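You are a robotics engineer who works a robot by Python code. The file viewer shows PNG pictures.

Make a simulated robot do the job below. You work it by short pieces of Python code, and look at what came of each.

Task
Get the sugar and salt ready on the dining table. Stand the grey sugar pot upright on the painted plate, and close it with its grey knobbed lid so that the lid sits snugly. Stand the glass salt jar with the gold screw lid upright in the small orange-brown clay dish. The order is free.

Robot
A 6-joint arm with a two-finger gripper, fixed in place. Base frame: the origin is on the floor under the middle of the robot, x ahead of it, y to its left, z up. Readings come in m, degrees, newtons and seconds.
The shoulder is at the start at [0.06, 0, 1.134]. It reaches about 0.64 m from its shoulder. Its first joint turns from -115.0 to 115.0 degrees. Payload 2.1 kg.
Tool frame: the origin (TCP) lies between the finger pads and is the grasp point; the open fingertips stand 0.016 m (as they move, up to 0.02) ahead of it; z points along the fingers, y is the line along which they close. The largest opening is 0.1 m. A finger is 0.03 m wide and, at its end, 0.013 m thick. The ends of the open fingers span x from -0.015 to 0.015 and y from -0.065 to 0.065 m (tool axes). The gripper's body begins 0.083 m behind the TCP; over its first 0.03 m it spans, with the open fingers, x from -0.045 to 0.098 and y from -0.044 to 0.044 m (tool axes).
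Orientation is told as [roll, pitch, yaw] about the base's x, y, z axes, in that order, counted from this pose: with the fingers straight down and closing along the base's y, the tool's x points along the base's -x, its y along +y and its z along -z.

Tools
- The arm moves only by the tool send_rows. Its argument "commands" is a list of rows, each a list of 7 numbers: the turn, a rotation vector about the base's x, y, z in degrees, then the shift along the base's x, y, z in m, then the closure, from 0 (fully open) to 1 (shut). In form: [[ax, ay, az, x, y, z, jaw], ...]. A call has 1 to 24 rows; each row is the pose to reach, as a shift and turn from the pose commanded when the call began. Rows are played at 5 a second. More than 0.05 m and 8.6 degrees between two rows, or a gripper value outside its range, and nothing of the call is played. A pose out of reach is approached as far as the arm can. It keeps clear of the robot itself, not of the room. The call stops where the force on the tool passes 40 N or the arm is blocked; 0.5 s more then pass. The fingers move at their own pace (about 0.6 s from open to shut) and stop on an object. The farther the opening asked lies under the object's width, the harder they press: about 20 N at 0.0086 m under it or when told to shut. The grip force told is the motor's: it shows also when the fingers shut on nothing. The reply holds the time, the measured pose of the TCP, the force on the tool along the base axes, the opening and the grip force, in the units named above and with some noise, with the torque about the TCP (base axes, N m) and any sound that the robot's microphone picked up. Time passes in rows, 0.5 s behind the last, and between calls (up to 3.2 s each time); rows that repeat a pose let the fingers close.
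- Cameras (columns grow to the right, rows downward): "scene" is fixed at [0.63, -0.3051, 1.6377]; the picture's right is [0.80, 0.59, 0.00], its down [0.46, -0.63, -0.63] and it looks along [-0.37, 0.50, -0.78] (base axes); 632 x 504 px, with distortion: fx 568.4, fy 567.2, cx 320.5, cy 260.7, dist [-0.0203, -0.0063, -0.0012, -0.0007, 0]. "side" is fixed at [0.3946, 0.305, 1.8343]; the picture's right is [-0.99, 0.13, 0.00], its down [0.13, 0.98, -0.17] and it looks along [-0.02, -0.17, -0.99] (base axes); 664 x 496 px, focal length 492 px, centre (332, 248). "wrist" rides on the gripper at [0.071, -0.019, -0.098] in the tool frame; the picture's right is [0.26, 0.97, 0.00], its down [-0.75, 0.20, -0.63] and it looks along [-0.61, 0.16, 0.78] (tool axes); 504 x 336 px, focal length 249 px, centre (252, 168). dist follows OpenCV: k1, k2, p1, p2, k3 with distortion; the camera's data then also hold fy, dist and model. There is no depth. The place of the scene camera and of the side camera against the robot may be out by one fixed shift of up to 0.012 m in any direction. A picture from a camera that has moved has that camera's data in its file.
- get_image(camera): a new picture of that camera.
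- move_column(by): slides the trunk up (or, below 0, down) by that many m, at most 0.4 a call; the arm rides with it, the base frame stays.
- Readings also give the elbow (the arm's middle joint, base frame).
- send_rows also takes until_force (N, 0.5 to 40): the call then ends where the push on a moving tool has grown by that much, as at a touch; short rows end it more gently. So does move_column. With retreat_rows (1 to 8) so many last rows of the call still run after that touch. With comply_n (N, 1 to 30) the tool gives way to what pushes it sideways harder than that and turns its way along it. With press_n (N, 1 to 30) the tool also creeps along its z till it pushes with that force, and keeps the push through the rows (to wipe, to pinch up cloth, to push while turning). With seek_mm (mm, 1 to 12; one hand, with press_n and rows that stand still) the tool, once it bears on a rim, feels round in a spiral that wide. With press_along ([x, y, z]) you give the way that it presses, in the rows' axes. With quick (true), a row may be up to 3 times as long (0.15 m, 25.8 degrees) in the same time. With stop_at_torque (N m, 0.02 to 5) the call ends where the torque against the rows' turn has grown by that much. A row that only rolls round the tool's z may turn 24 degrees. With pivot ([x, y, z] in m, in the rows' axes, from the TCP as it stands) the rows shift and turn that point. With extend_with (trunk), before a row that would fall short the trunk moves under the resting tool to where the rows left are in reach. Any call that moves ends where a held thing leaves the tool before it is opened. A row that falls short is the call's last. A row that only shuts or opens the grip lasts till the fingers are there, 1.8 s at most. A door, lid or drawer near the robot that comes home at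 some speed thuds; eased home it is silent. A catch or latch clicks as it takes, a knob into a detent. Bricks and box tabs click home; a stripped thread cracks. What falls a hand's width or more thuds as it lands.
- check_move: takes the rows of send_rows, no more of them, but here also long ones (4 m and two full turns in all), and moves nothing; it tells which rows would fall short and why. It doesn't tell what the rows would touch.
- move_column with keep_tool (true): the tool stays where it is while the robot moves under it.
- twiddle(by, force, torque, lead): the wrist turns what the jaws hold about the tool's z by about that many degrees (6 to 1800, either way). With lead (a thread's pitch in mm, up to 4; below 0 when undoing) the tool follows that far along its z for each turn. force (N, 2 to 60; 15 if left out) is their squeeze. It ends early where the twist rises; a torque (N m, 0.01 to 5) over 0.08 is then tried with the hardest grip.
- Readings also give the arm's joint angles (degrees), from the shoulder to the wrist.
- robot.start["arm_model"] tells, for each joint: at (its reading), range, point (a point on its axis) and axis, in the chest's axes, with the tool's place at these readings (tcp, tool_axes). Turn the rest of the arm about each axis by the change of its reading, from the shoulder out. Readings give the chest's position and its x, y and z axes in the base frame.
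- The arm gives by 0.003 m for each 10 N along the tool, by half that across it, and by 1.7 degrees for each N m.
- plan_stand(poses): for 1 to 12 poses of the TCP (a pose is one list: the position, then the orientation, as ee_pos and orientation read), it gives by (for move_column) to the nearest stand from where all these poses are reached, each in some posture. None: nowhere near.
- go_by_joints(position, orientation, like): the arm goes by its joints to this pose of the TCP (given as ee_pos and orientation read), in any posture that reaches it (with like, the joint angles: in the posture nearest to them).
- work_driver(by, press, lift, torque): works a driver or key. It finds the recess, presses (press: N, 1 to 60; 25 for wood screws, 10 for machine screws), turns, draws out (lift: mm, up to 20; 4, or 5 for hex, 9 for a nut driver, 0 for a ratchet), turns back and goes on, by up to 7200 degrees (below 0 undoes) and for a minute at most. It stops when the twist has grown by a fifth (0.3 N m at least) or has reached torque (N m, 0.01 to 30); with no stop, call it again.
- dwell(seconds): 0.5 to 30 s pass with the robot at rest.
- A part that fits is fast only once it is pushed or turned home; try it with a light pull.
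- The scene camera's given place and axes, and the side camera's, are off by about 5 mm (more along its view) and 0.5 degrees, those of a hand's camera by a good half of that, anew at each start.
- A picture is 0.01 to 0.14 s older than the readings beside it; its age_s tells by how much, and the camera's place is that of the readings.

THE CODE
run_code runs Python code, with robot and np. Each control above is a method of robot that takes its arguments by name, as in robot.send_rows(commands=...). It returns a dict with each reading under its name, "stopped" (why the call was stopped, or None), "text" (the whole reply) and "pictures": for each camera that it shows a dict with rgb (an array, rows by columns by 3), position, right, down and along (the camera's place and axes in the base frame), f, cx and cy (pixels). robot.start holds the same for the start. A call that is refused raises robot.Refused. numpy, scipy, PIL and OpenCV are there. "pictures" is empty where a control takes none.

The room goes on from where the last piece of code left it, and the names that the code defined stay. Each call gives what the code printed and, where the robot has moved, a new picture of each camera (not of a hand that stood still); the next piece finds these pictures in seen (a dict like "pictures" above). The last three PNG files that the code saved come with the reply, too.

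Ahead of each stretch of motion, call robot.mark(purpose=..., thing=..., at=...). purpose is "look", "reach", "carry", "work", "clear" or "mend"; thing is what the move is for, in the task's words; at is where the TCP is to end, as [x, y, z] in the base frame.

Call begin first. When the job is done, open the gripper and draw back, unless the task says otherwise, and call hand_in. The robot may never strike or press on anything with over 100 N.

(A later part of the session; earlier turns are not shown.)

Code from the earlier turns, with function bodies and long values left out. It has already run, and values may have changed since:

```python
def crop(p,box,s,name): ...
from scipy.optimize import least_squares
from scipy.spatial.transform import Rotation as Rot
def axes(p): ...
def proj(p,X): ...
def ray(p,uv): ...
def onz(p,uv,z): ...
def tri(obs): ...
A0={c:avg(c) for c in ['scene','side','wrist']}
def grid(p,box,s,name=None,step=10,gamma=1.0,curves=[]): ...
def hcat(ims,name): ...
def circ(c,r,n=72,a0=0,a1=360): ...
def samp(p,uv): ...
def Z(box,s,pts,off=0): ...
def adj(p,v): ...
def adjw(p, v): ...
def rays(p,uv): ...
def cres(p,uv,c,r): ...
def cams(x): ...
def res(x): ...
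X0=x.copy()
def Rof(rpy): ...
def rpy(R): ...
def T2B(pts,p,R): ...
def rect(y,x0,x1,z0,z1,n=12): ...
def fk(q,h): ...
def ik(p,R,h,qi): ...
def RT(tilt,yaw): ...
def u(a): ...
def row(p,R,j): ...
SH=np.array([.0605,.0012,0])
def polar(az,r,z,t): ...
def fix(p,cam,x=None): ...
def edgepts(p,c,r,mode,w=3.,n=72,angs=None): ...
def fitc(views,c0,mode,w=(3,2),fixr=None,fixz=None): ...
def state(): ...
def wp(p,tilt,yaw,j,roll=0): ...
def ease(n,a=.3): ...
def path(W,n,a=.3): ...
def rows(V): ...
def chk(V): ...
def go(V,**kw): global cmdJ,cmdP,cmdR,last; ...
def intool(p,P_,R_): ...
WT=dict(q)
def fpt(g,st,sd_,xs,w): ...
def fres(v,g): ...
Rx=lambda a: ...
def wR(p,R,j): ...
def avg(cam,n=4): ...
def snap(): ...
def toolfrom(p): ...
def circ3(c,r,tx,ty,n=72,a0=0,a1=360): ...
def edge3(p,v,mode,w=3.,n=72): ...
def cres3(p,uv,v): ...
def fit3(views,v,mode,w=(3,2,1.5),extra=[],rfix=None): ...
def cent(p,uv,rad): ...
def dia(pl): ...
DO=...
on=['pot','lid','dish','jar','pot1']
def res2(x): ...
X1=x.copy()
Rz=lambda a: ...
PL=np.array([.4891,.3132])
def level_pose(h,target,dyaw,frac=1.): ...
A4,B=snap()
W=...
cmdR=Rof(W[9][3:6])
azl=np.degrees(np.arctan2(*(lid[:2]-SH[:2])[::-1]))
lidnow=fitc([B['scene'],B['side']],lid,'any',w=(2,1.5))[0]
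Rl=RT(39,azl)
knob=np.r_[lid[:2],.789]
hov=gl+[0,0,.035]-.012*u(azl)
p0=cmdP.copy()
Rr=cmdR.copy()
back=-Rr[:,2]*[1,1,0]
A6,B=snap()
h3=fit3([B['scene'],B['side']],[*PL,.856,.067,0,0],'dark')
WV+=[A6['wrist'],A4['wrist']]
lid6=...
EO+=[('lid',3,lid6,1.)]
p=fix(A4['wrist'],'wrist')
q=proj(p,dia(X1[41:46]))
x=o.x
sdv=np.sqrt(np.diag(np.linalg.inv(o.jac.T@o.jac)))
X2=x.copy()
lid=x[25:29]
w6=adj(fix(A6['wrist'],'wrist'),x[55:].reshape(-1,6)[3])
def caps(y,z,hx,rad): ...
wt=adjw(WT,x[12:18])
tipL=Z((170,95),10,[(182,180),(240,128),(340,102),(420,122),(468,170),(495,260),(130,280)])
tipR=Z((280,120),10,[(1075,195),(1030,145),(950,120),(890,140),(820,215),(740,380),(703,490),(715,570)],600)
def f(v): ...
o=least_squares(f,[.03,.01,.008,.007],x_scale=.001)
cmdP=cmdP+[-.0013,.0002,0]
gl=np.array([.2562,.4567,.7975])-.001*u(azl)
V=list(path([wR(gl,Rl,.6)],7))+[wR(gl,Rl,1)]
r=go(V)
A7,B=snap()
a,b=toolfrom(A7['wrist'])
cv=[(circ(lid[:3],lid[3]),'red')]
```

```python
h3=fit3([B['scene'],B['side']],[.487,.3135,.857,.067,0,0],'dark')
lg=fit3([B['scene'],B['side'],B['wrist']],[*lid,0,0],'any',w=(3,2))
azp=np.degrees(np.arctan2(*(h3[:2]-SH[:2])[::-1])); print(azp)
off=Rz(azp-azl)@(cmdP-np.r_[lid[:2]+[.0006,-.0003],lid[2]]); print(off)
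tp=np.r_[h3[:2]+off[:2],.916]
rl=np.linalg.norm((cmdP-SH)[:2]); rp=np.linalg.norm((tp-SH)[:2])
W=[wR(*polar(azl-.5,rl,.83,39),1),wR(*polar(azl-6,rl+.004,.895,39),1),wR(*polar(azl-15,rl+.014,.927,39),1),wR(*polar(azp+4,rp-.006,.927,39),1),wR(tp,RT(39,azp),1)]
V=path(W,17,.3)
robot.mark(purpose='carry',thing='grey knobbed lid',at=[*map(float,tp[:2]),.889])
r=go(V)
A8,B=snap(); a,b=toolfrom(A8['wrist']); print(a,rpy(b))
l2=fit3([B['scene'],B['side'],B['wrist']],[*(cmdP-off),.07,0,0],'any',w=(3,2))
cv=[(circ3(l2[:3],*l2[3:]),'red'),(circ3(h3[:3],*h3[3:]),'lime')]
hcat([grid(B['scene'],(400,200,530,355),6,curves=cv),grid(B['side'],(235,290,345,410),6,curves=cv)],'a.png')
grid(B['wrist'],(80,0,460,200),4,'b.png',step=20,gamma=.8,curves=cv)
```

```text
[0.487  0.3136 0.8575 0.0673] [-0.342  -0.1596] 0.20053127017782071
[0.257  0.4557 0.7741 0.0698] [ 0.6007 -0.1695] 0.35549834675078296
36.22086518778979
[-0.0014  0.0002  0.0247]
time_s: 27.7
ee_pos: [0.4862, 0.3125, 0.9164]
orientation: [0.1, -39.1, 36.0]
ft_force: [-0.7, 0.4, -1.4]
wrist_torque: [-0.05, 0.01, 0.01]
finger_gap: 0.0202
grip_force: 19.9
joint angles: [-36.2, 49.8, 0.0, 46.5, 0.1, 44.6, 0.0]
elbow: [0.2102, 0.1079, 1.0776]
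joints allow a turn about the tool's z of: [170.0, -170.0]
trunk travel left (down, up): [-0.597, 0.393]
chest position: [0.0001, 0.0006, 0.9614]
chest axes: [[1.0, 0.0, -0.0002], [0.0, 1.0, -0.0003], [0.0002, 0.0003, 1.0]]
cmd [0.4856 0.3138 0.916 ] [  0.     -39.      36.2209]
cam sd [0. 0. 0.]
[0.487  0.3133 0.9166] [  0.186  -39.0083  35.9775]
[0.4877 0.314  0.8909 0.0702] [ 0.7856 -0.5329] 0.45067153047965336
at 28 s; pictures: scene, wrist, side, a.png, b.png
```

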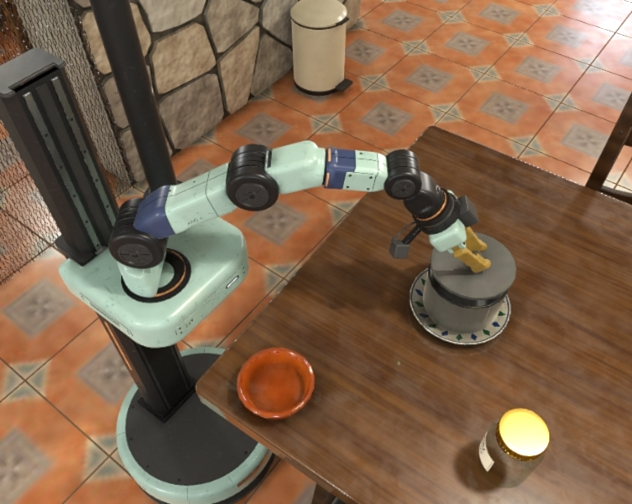

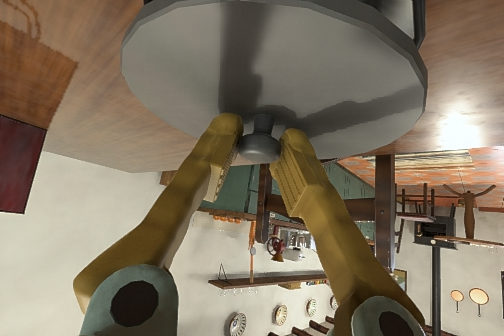

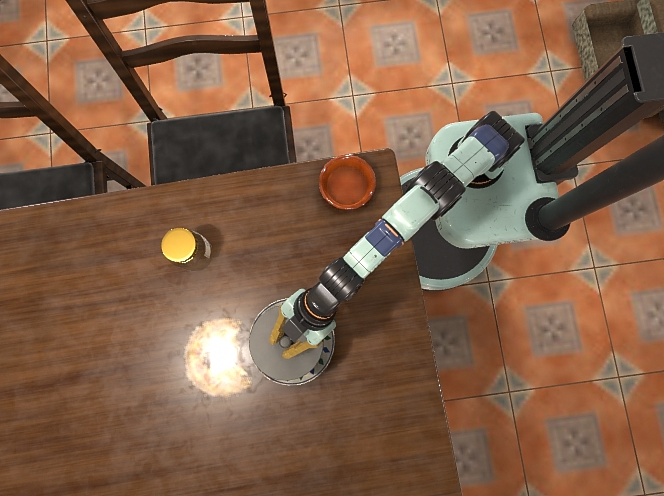

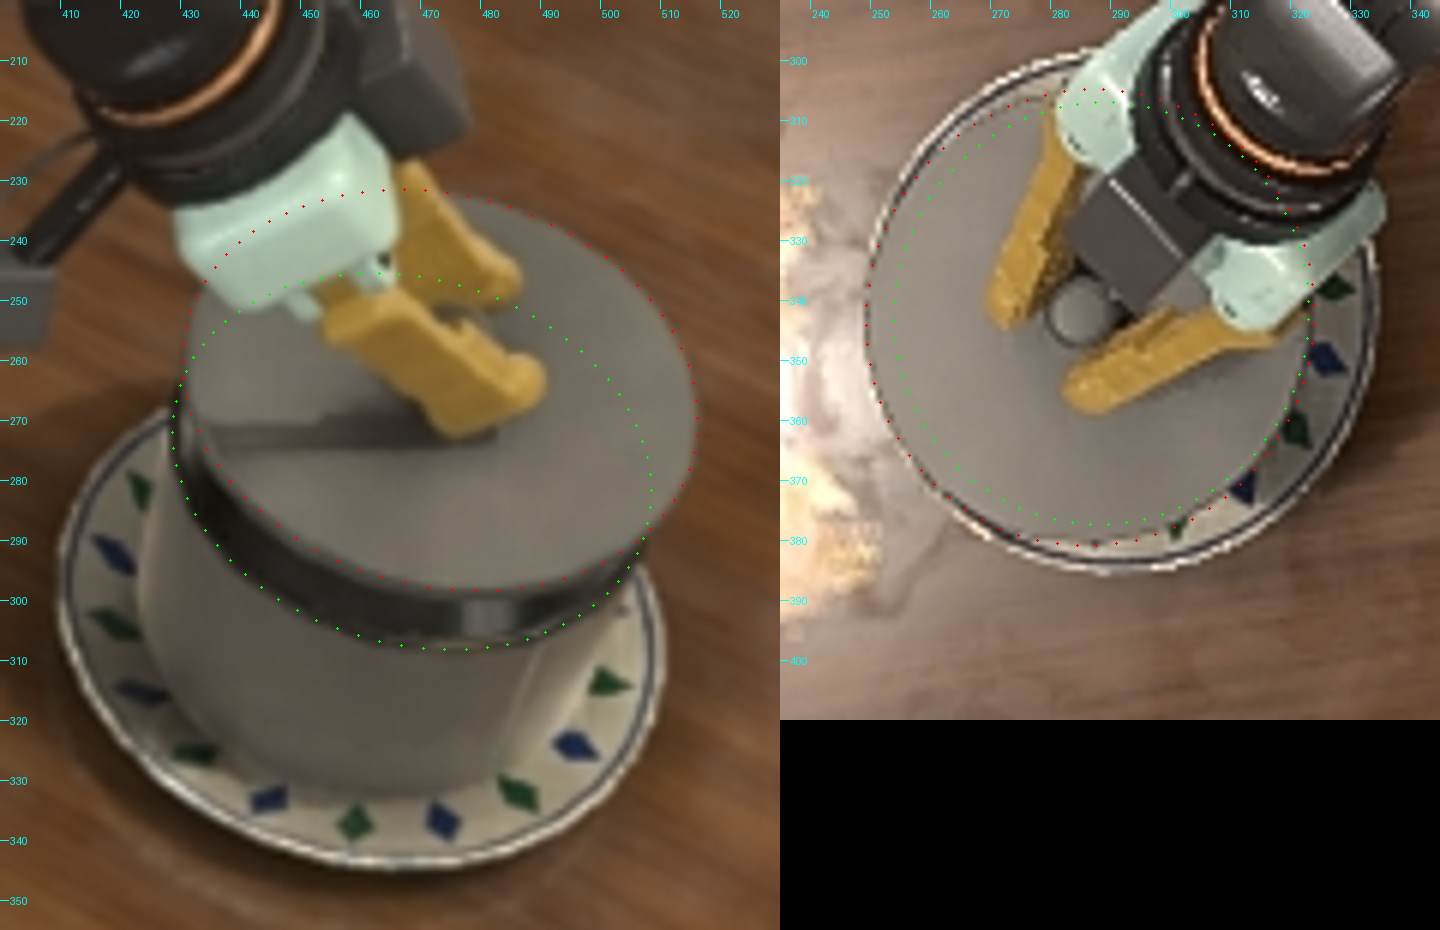

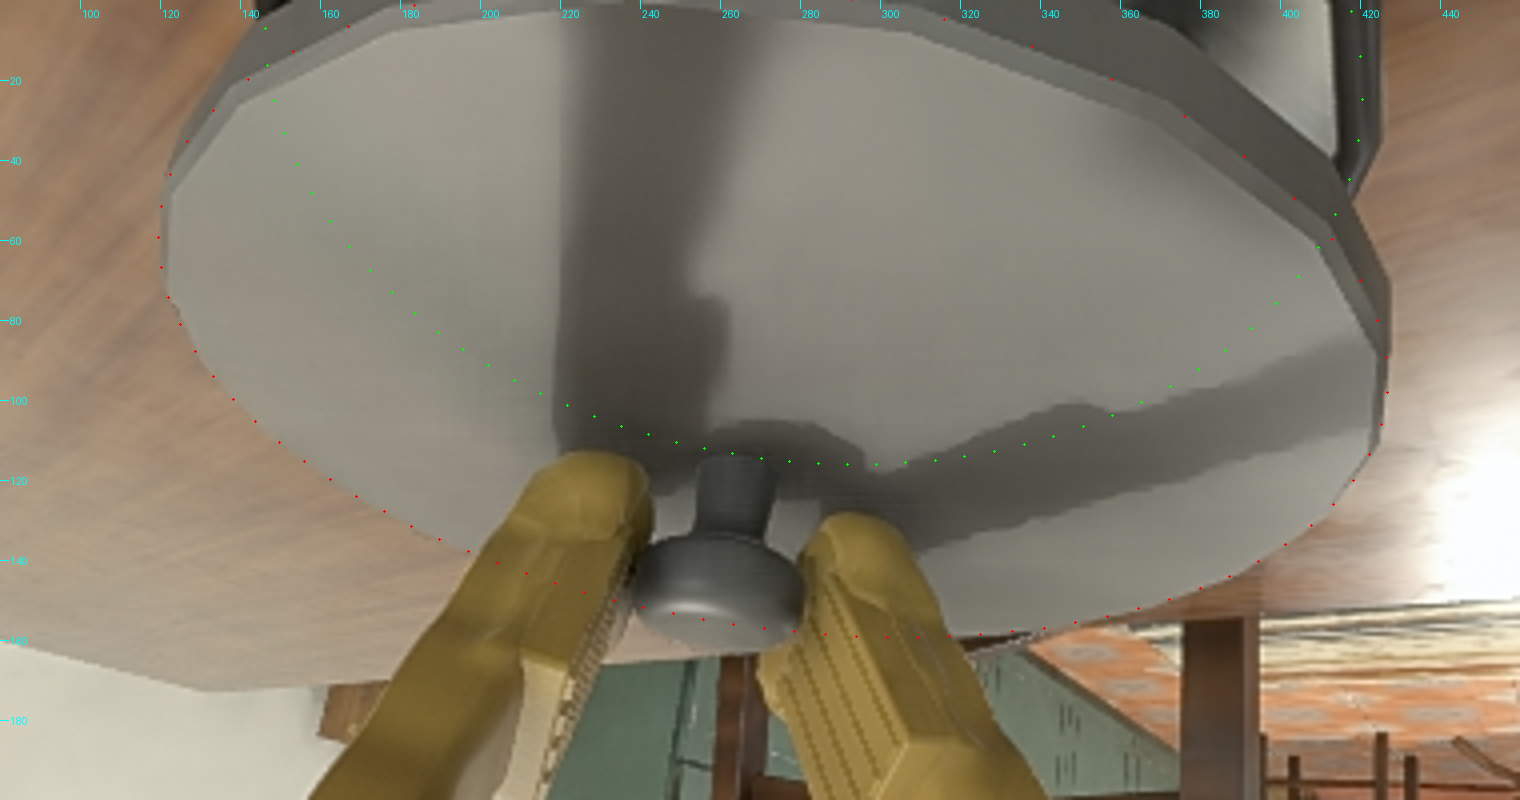

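```python
xy=cmdP[:2]+[-.0005,-.0002]; Rp=cmdR.copy()
robot.mark(purpose='carry',thing='grey knobbed lid',at=[*map(float,xy),.889])
W=[wR([*xy,z],Rp,1) for z in (.912,.907,.903,.900,.897,.894,.8915,.889,.887,.885,.883,.881)]
r=go(W,until_force=7)
A9,B=snap(); a,b=toolfrom(A9['wrist']); print(a,rpy(b))
l3=fit3([B['scene'],B['side'],B['wrist']],[*(cmdP-off),.07,0,0],'any',w=(3,2))
cv=[(circ3(h3[:3],*h3[3:]),'lime'),(dia(X2[41:46]),'lime')]
hcat([grid(B['scene'],(400,200,530,355),6,gamma=.7),grid(B['side'],(235,290,345,410),6,curves=cv)],'a.png')
grid(B['wrist'],(80,0,460,200),4,'b.png',step=20,gamma=.8,curves=cv)
```

```text
time_s: 30.8
ee_pos: [0.4858, 0.3125, 0.886]
orientation: [0.1, -39.1, 36.0]
ft_force: [1.1, 0.6, 0.0]
wrist_torque: [-0.02, 0.01, 0.01]
finger_gap: 0.0159
grip_force: 20.2
joint angles: [-36.3, 50.0, 0.0, 54.6, -0.1, 36.3, 0.2]
elbow: [0.2111, 0.1115, 1.0779]
joints allow a turn about the tool's z of: [170.0, -170.0]
trunk travel left (down, up): [-0.597, 0.393]
chest position: [-0.0001, 0.0005, 0.9613]
chest axes: [[1.0, 0.0, 0.0001], [0.0, 1.0, -0.0002], [-0.0001, 0.0002, 1.0]]
stopped in row 12: the force on the tool changed by as much as was asked; the commanded pose now lies on the row's line, as far along as the tool got
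cmd [0.4858 0.3125 0.886 ] [  0.1 -39.1  36. ]
cam sd [0. 0. 0.]
[0.4852 0.313  0.8881] [  0.0974 -39.0633  36.0397]
[0.4863 0.3123 0.8621 0.07  ] [-0.6143 -0.3604] 0.7133651025809834
at 31 s; pictures: scene, wrist, side, a.png, b.png
```

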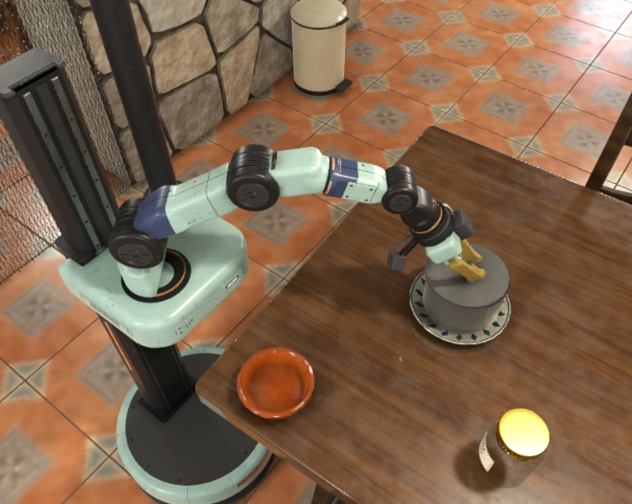

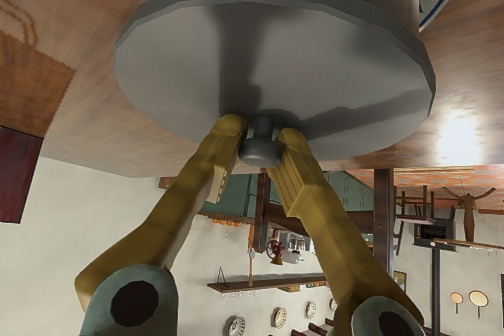

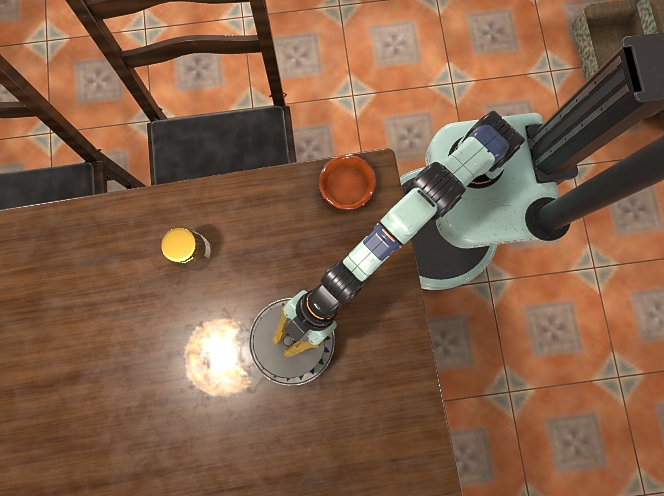

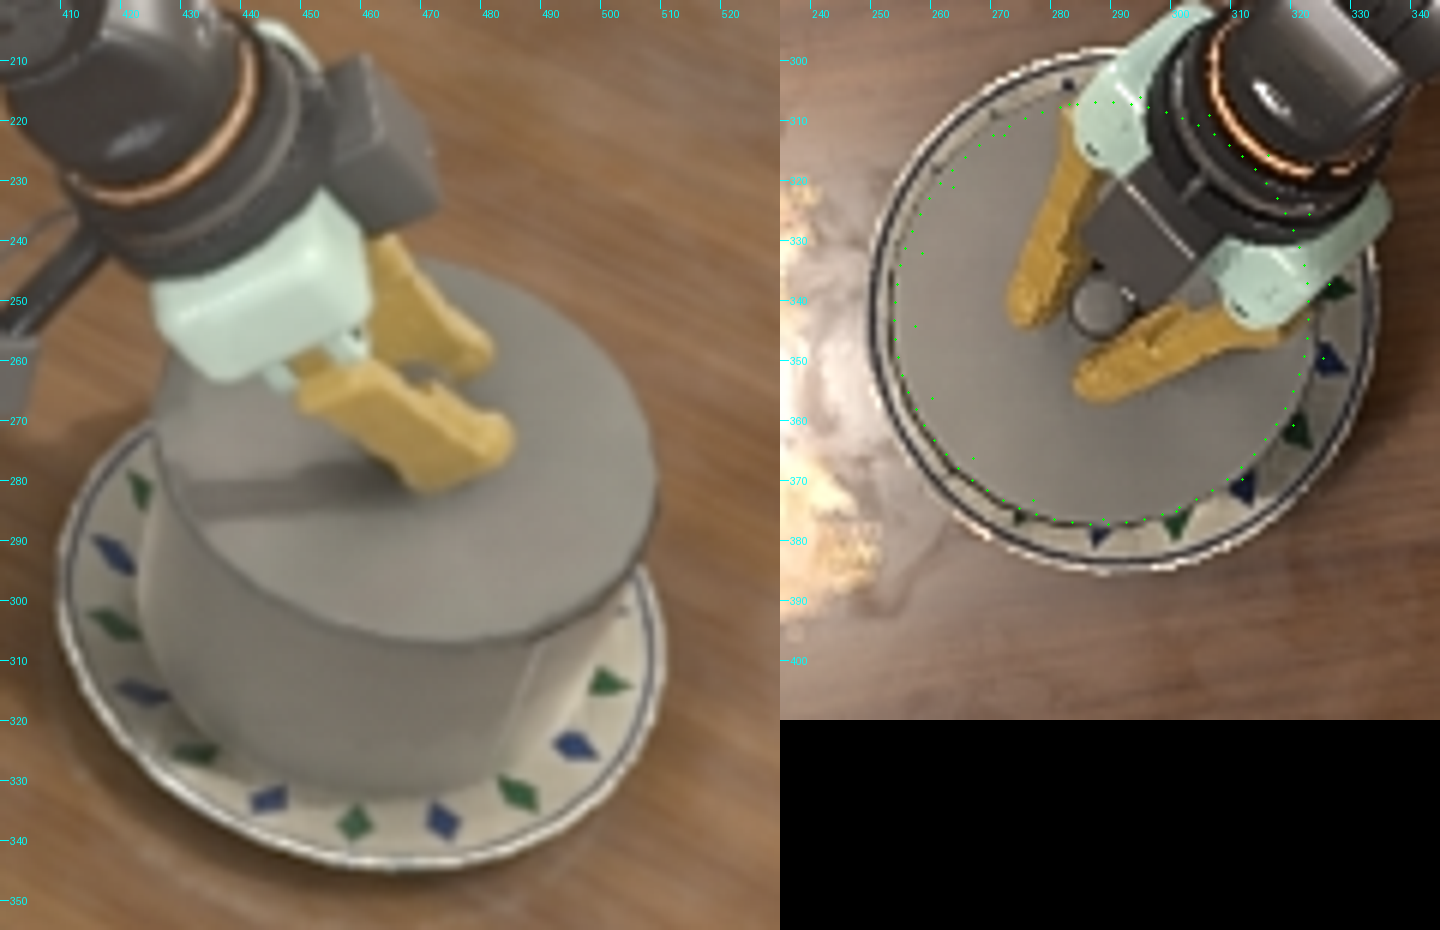

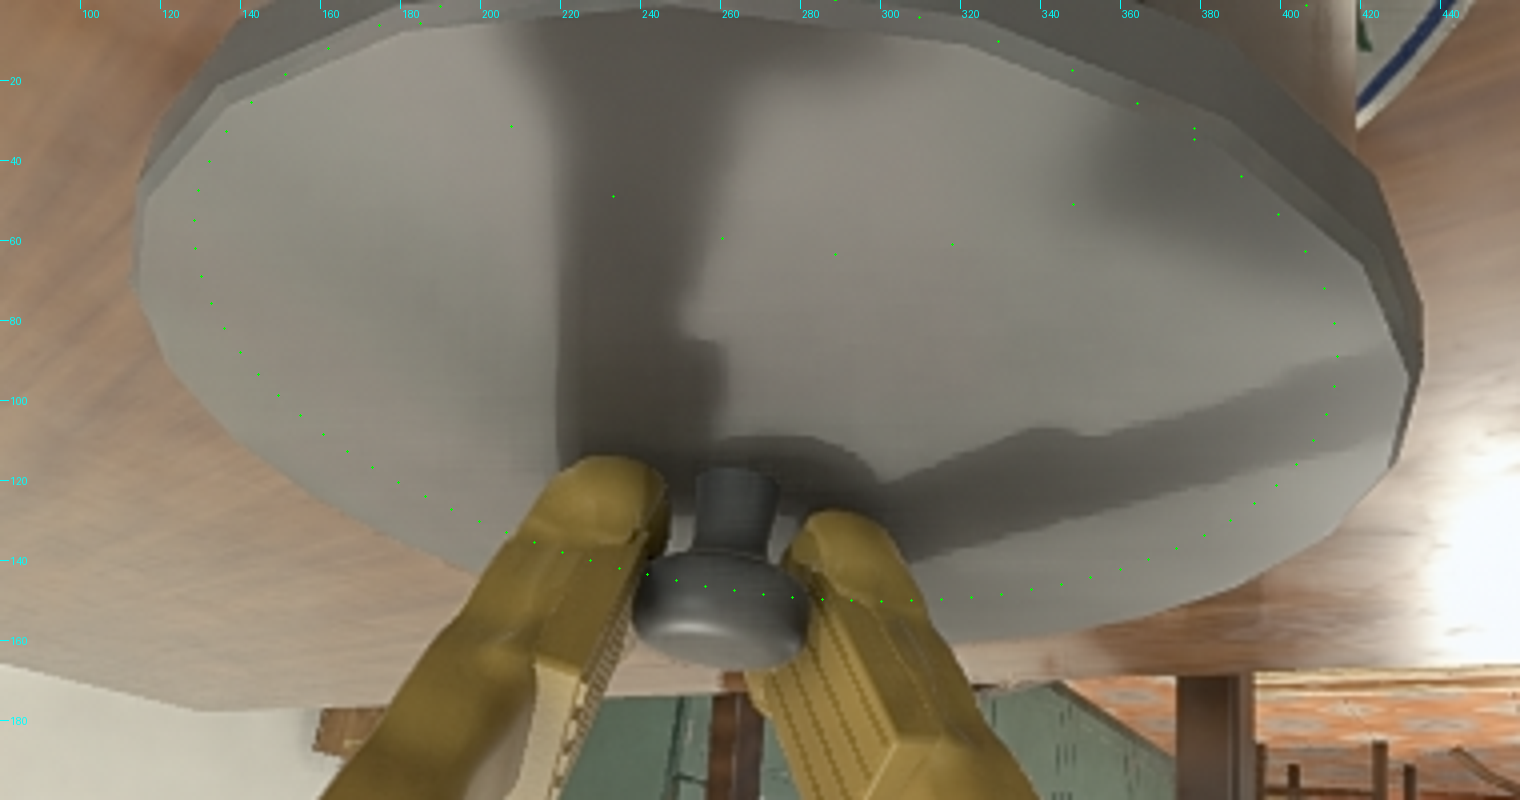

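```python
def polyfit_(p,top,bot,v0,views):
    def f(v):
        a=cres3(p,top,v[:6]); n=Rot.from_rotvec([v[4],v[5],0]).apply([0,0,1])
        b=cres3(p,bot,np.r_[v[:3]-n*v[6],v[3]+.0008,v[4:6]])
        return np.r_[a,b,(v[3]-.0697)*1e4]
    o=least_squares(f,np.r_[v0,.005],x_scale=[.001]*4+[.02]*2+[.001]); print(o.x[:4],np.degrees(o.x[4:6]),'thick',o.x[6],np.abs(o.fun).mean()); return o.x
top9=Z((80,0),4,[(147,200),(228,105),(400,32),(670,8),(965,44),(1205,140),(1362,263),(1411,378),(1389,468),(1330,535),(1240,586),(1125,620),(1000,637),(133,280),(165,360),(235,435),(325,502),(440,563)])
bot9=Z((80,0),4,[(1378,180),(1424,305),(1230,45),(162,125),(245,15)])
polyfit_(B['wrist'],top9,bot9,l3,None)
top8=Z((80,0),4,[(170,195),(240,103),(390,33),(640,8),(905,33),(1150,122),(1312,240),(1377,355),(1372,450),(1315,520),(1235,572),(1125,610),(1000,632),(163,278),(190,352),(245,425),(330,490),(440,550)])
bot8=Z((80,0),4,[(1333,160),(1391,283),(1170,28),(185,130),(258,20)])
polyfit_(fix(A8['wrist'],'wrist'),top8,bot8,l2,None)
l3=fit3([B['scene'],B['side']],l3,'any',w=(2,1.5))
l2b=fit3([fix(A8[c],c) for c in ('scene','side')],l2,'any',w=(2,1.5))
l0=fit3([fix(A0[c],c) for c in ('scene','side')],[*lid,0,0],'any',w=(2,1.5))
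hcat([grid(fix(A7['scene'],'scene'),(405,255,520,350),7,gamma=.6),grid(B['scene'],(405,255,520,350),7,gamma=.6)],'a.png')
d=dict(B['scene']); d['rgb']=np.clip(128+4*(A9['scene']['rgb']-A7['scene']['rgb']),0,255); grid(d,(405,255,520,350),7,'b.png')
```

```text
[0.4833 0.3114 0.8663 0.0697] [-0.692  -0.8841] thick 0.007172751152725595 0.3555237526154134
[0.4877 0.314  0.8919 0.0697] [ 0.1864 -0.6885] thick 0.007401683755178406 0.5087350902070381
[0.4851 0.3112 0.8655 0.0702] [-1.2295 -1.3976] 0.3380077306157955
[0.4882 0.3126 0.8923 0.0702] [ 0.4097 -1.9619] 0.3535529339097334
[0.2557 0.4571 0.7715 0.0698] [ 0.2871 -0.2492] 0.12105445067985238
at 31 s; pictures: a.png, b.png
```

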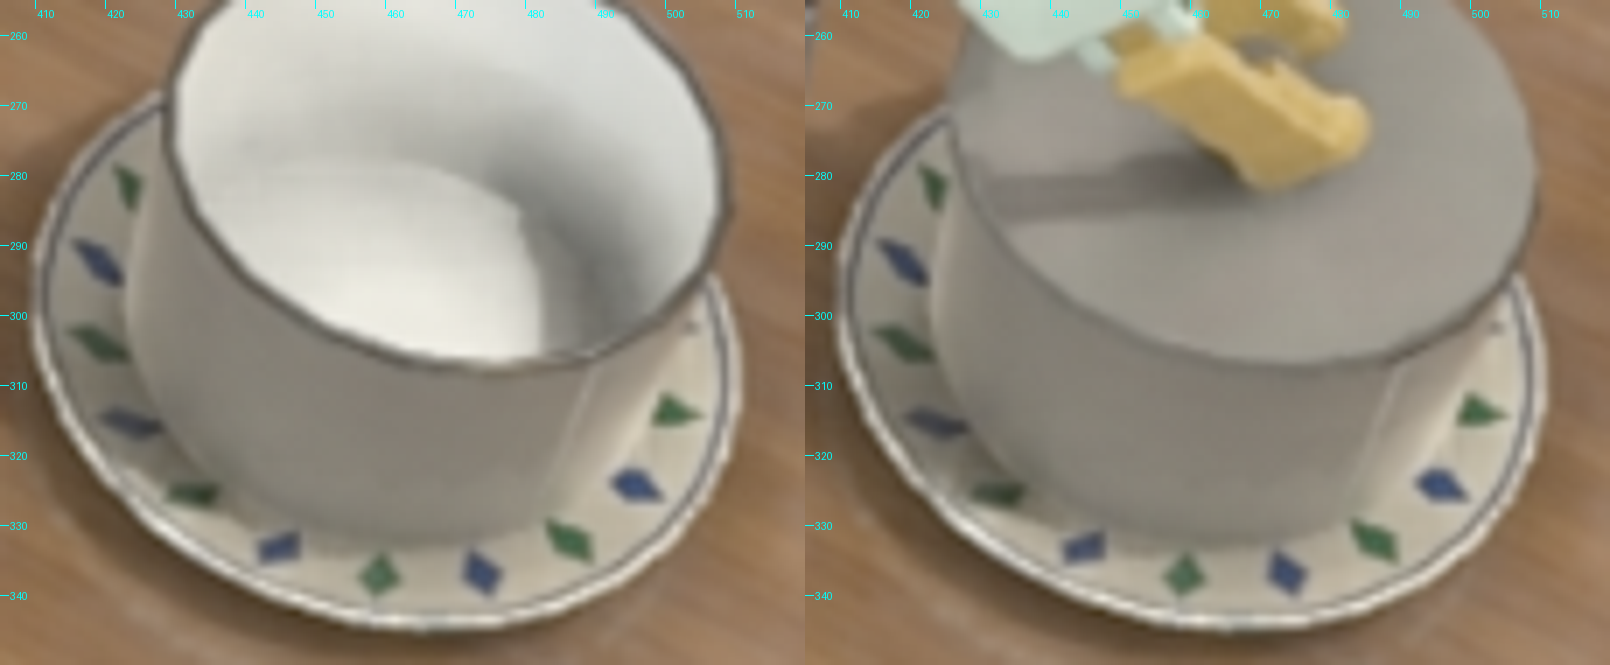

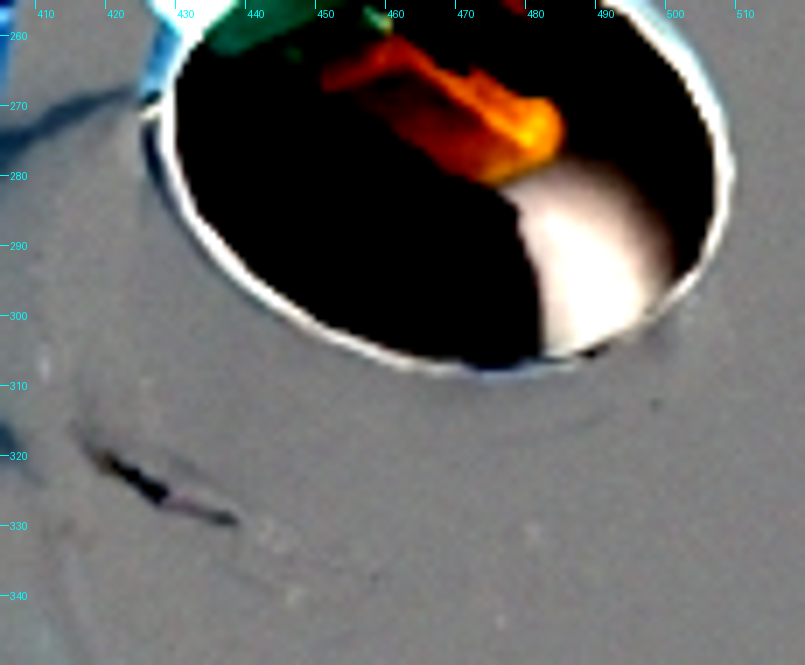

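```python
cmdP=np.r_[xy,.887]; cmdR=Rp.copy()
p1=cmdP+[.0023,.0018,0]
robot.mark(purpose='work',thing='grey knobbed lid',at=p1.tolist())
r=go([wR((cmdP+p1)/2,Rp,1),wR(p1,Rp,1)])
A10,B=snap(); l4=fit3([B['scene'],B['side']],l3+[.002,.002,0,0,0,0],'any',w=(2,1.5))
if np.linalg.norm(l4[:2]-h3[:2])<.0018:
    robot.mark(purpose='clear',thing='grey knobbed lid',at=(p1+[0,0,.035]-.012*u(azp)).tolist())
    r=go([wR(p1,Rp,.66),wR(p1+[0,0,.004],Rp,.5),wR(p1+[0,0,.014]-.003*u(azp),Rp,.45),wR(p1+[0,0,.027]-.008*u(azp),Rp,.4),wR(p1+[0,0,.035]-.012*u(azp),Rp,.35)])
    A11,B=snap(); l5=fit3([B['scene'],B['side']],l4,'any',w=(2,1.5)); l5=fit3([B['scene'],B['side'],B['wrist']],l5,'any',w=(4,3,2))
    cv=[(circ3(h3[:3]+[0,0,.008],.07,0,0),'lime'),(dia(X2[41:46]),'red')]
    hcat([grid(B['scene'],(400,200,530,355),6,gamma=.7,curves=cv),grid(B['side'],(235,290,345,410),6,curves=cv)],'a.png')
    grid(B['wrist'],(80,0,460,200),4,'b.png',step=20,gamma=.8,curves=cv)
print(fitc([B['scene'],B['side']],X2[33:37],'fall',w=(2,1.5))[0],fitc([B['scene'],B['side']],X2[29:33],'any',w=(2,1.5))[0])
```

```text
time_s: 31.5
ee_pos: [0.4882, 0.3146, 0.886]
orientation: [0.1, -39.1, 36.0]
ft_force: [-0.2, 0.2, 0.4]
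wrist_torque: [-0.03, -0.02, -0.01]
finger_gap: 0.0155
grip_force: 19.4
joint angles: [-36.3, 51.4, 0.0, 51.8, 0.0, 37.7, 0.1]
elbow: [0.2117, 0.1128, 1.0706]
joints allow a turn about the tool's z of: [170.0, -170.0]
trunk travel left (down, up): [-0.597, 0.393]
chest position: [-0.0, 0.0006, 0.9614]
chest axes: [[1.0, -0.0001, -0.0001], [0.0001, 1.0, -0.0003], [0.0001, 0.0003, 1.0]]
cmd [0.4874 0.3154 0.887 ] [  0.     -39.      36.2209]
cam sd [0. 0. 0.]
[0.4878 0.3127 0.8654 0.0703] [-1.1851 -1.9749] 0.3769172155733801
time_s: 33.4
ee_pos: [0.4775, 0.3076, 0.9188]
orientation: [-0.1, -38.8, 36.3]
ft_force: [-0.2, -0.4, 0.3]
wrist_torque: [-0.02, -0.02, -0.02]
finger_gap: 0.0647
grip_force: 0.0
joint angles: [-36.4, 45.6, 0.0, 53.6, -0.3, 41.9, 0.4]
elbow: [0.2024, 0.1077, 1.0932]
joints allow a turn about the tool's z of: [170.0, -170.0]
trunk travel left (down, up): [-0.597, 0.393]
chest position: [-0.0001, 0.0006, 0.9614]
chest axes: [[1.0, -0.0001, 0.0], [0.0001, 1.0, -0.0003], [0.0, 0.0003, 1.0]]
cmd [0.4777 0.3083 0.922 ] [  0.     -39.      36.2209]
cam sd [0. 0. 0.]
[0.4903 0.3104 0.8664 0.0719] [-3.7888  3.4811] 0.38507001691839016
[0.4918 0.3088 0.8645 0.0708] [-0.765  -1.2153] 0.5466108466111578
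[0.677  0.0986 0.8829 0.0336] [ 0.3241 -0.0119  0.7932  0.0624]
at 33 s; pictures: scene, wrist, side, a.png, b.png
```

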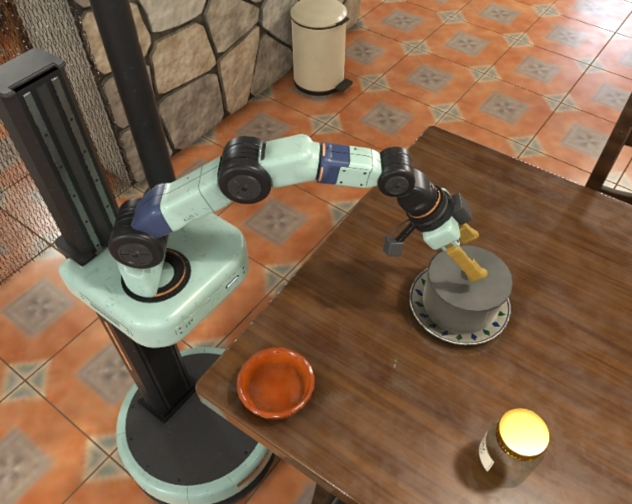

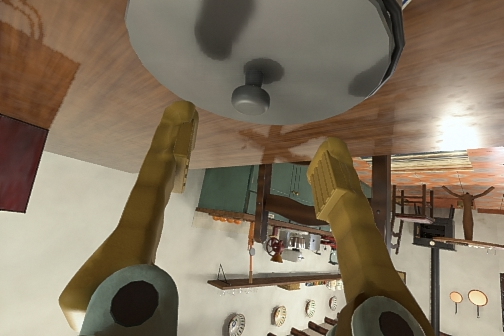

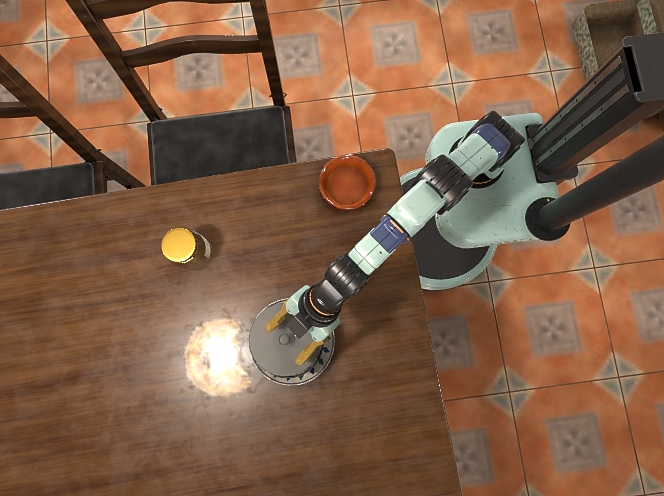

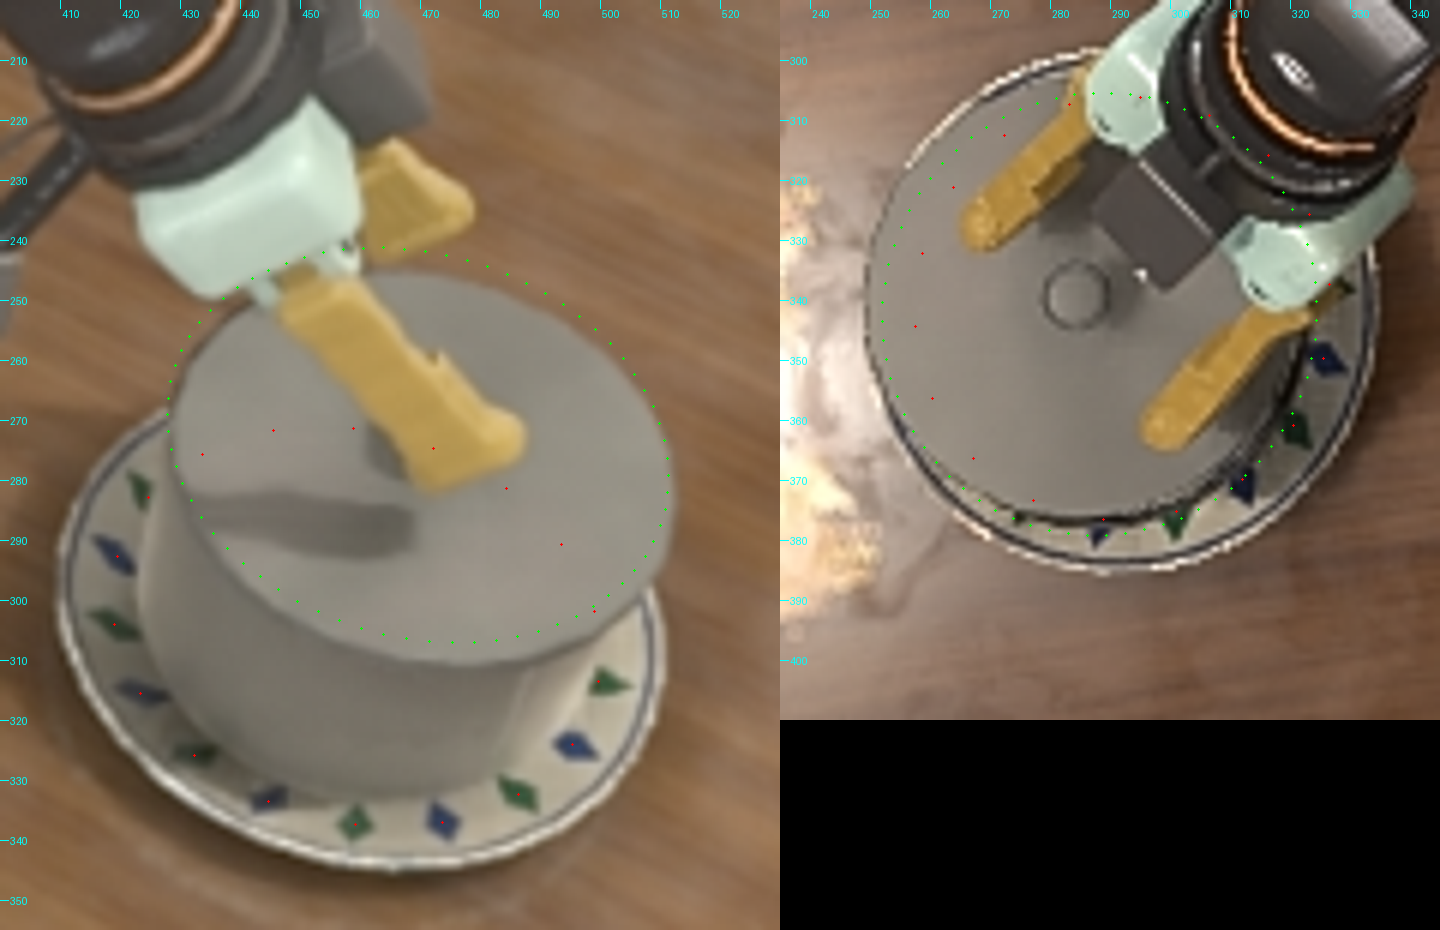

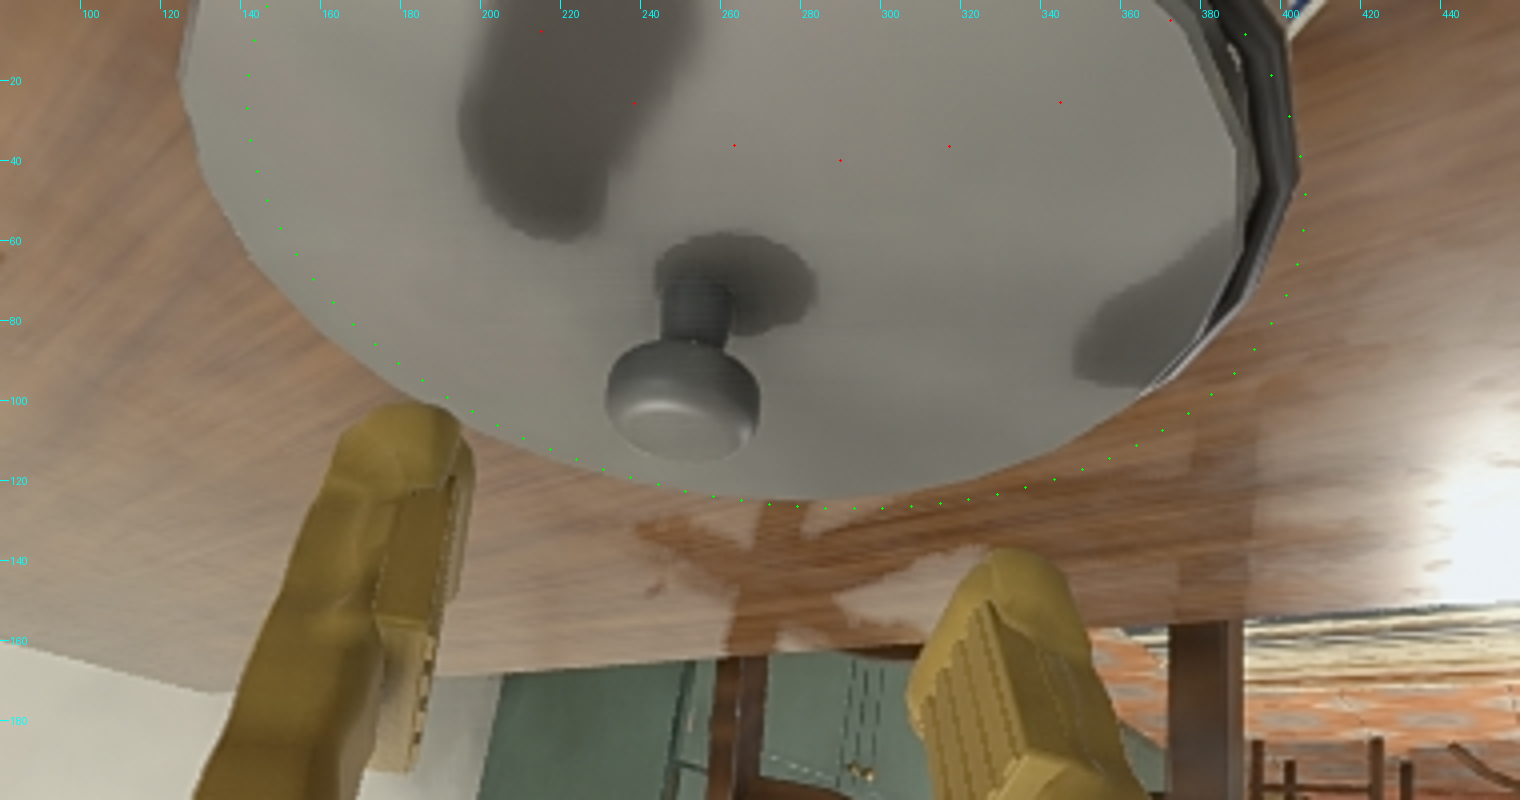

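```python
for A in (A10,A11):
    a,b=toolfrom(A['wrist']); print(a,rpy(b))
top11=Z((80,0),4,[(198,5),(183,85),(205,180),(250,260),(320,335),(400,394),(490,440),(600,478),(715,497),(830,500),(940,485),(1040,455),(1130,403),(1197,335),(1235,250),(1235,150),(1190,45)])
v=least_squares(lambda v:cres3(B['wrist'],top11,np.r_[v[:3],.0697,-.006,-.003]),[.491,.308,.8655],x_scale=.001); print(v.x,v.fun.round(1)); lw=v.x
rim11=Z((80,0),4,[(1240,10),(1265,60),(1280,175),(1238,295)])
print('pot rim residual px',cres3(B['wrist'],rim11,h3))
print('knob from above',onz(B['side'],(235+(1076-780)/6,290+295/6),.884))
s0=fix(A0['side'],'side'); print('same at start',onz(s0,(412.4,396.8),.7915),lid)
```

```text
[0.4889 0.3141 0.8867] [ -0.0623 -38.9486  36.1777]
[0.4782 0.3079 0.9205] [  0.019  -38.849   36.1229]
[0.4919 0.3076 0.866 ] [ 1.5  0.2 -0.1 -0.7 -1.1 -1.4 -1.4 -1.3 -0.4  0.3  1.1  1.2  1.4  0.9  0.1 -0.8 -1.2]
pot rim residual px [-0.5929 -0.8348 -0.3918 -0.5297]
knob from above [0.4922 0.3074 0.884 ]
same at start [0.2555 0.4568 0.7915] [0.2565 0.4566 0.7728 0.0699]
at 33 s; pictures: none, as the robot has not moved
```

```python
cmdP=cmdP+[.0006,-.0008,-.0015]
g2=np.array([.492-.0008,.3075-.0006,.892]); g3=np.r_[h3[:2]-[.0008,.0006],.892]
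robot.mark(purpose='mend',thing='grey knobbed lid',at=g3.tolist())
V=list(path([wR(g2,Rp,.62)],6))+[wR(g2,Rp,.84),wR(g2,Rp,.84)]+[wR(g2+(g3-g2)*s,Rp,.84) for s in (.25,.7,1)]
r=go(V)
A12,B=snap(); a,b=toolfrom(A12['wrist']); print(a,rpy(b))
l6=fit3([B['scene'],B['side']],[*h3[:2],.8655,.07,0,0],'any',w=(2,1.5))
cv=[(circ3(h3[:3]+[0,0,.008],.07,0,0),'lime'),(dia(X2[41:46]),'red'),(circ([*h3[:2],.883],.011,18),'cyan')]
hcat([grid(B['scene'],(400,200,530,355),6,gamma=.7,curves=cv),grid(B['side'],(235,290,345,410),6,curves=cv)],'a.png')
grid(B['wrist'],(80,0,460,200),4,'b.png',step=20,gamma=.8,curves=cv)
```

```text
time_s: 36.6
ee_pos: [0.4857, 0.313, 0.8909]
orientation: [-0.2, -39.0, 36.5]
ft_force: [-0.3, 0.6, -0.5]
wrist_torque: [-0.04, 0.0, -0.03]
finger_gap: 0.021
grip_force: 8.3
joint angles: [-36.3, 50.2, 0.0, 52.5, -0.2, 38.2, 0.1]
elbow: [0.2129, 0.1122, 1.0769]
joints allow a turn about the tool's z of: [170.0, -170.0]
trunk travel left (down, up): [-0.597, 0.393]
chest position: [0.0001, 0.0006, 0.9614]
chest axes: [[1.0, -0.0001, -0.0002], [0.0001, 1.0, -0.0003], [0.0002, 0.0003, 1.0]]
cmd [0.4862 0.313  0.892 ] [  0.     -39.      36.2209]
cam sd [0. 0. 0.]
[0.4871 0.3135 0.8931] [ -0.1163 -38.9584  36.3124]
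[0.4876 0.3122 0.8678 0.0706] [-1.4626  0.7402] 0.4668355287923213
at 37 s; pictures: scene, wrist, side, a.png, b.png
```

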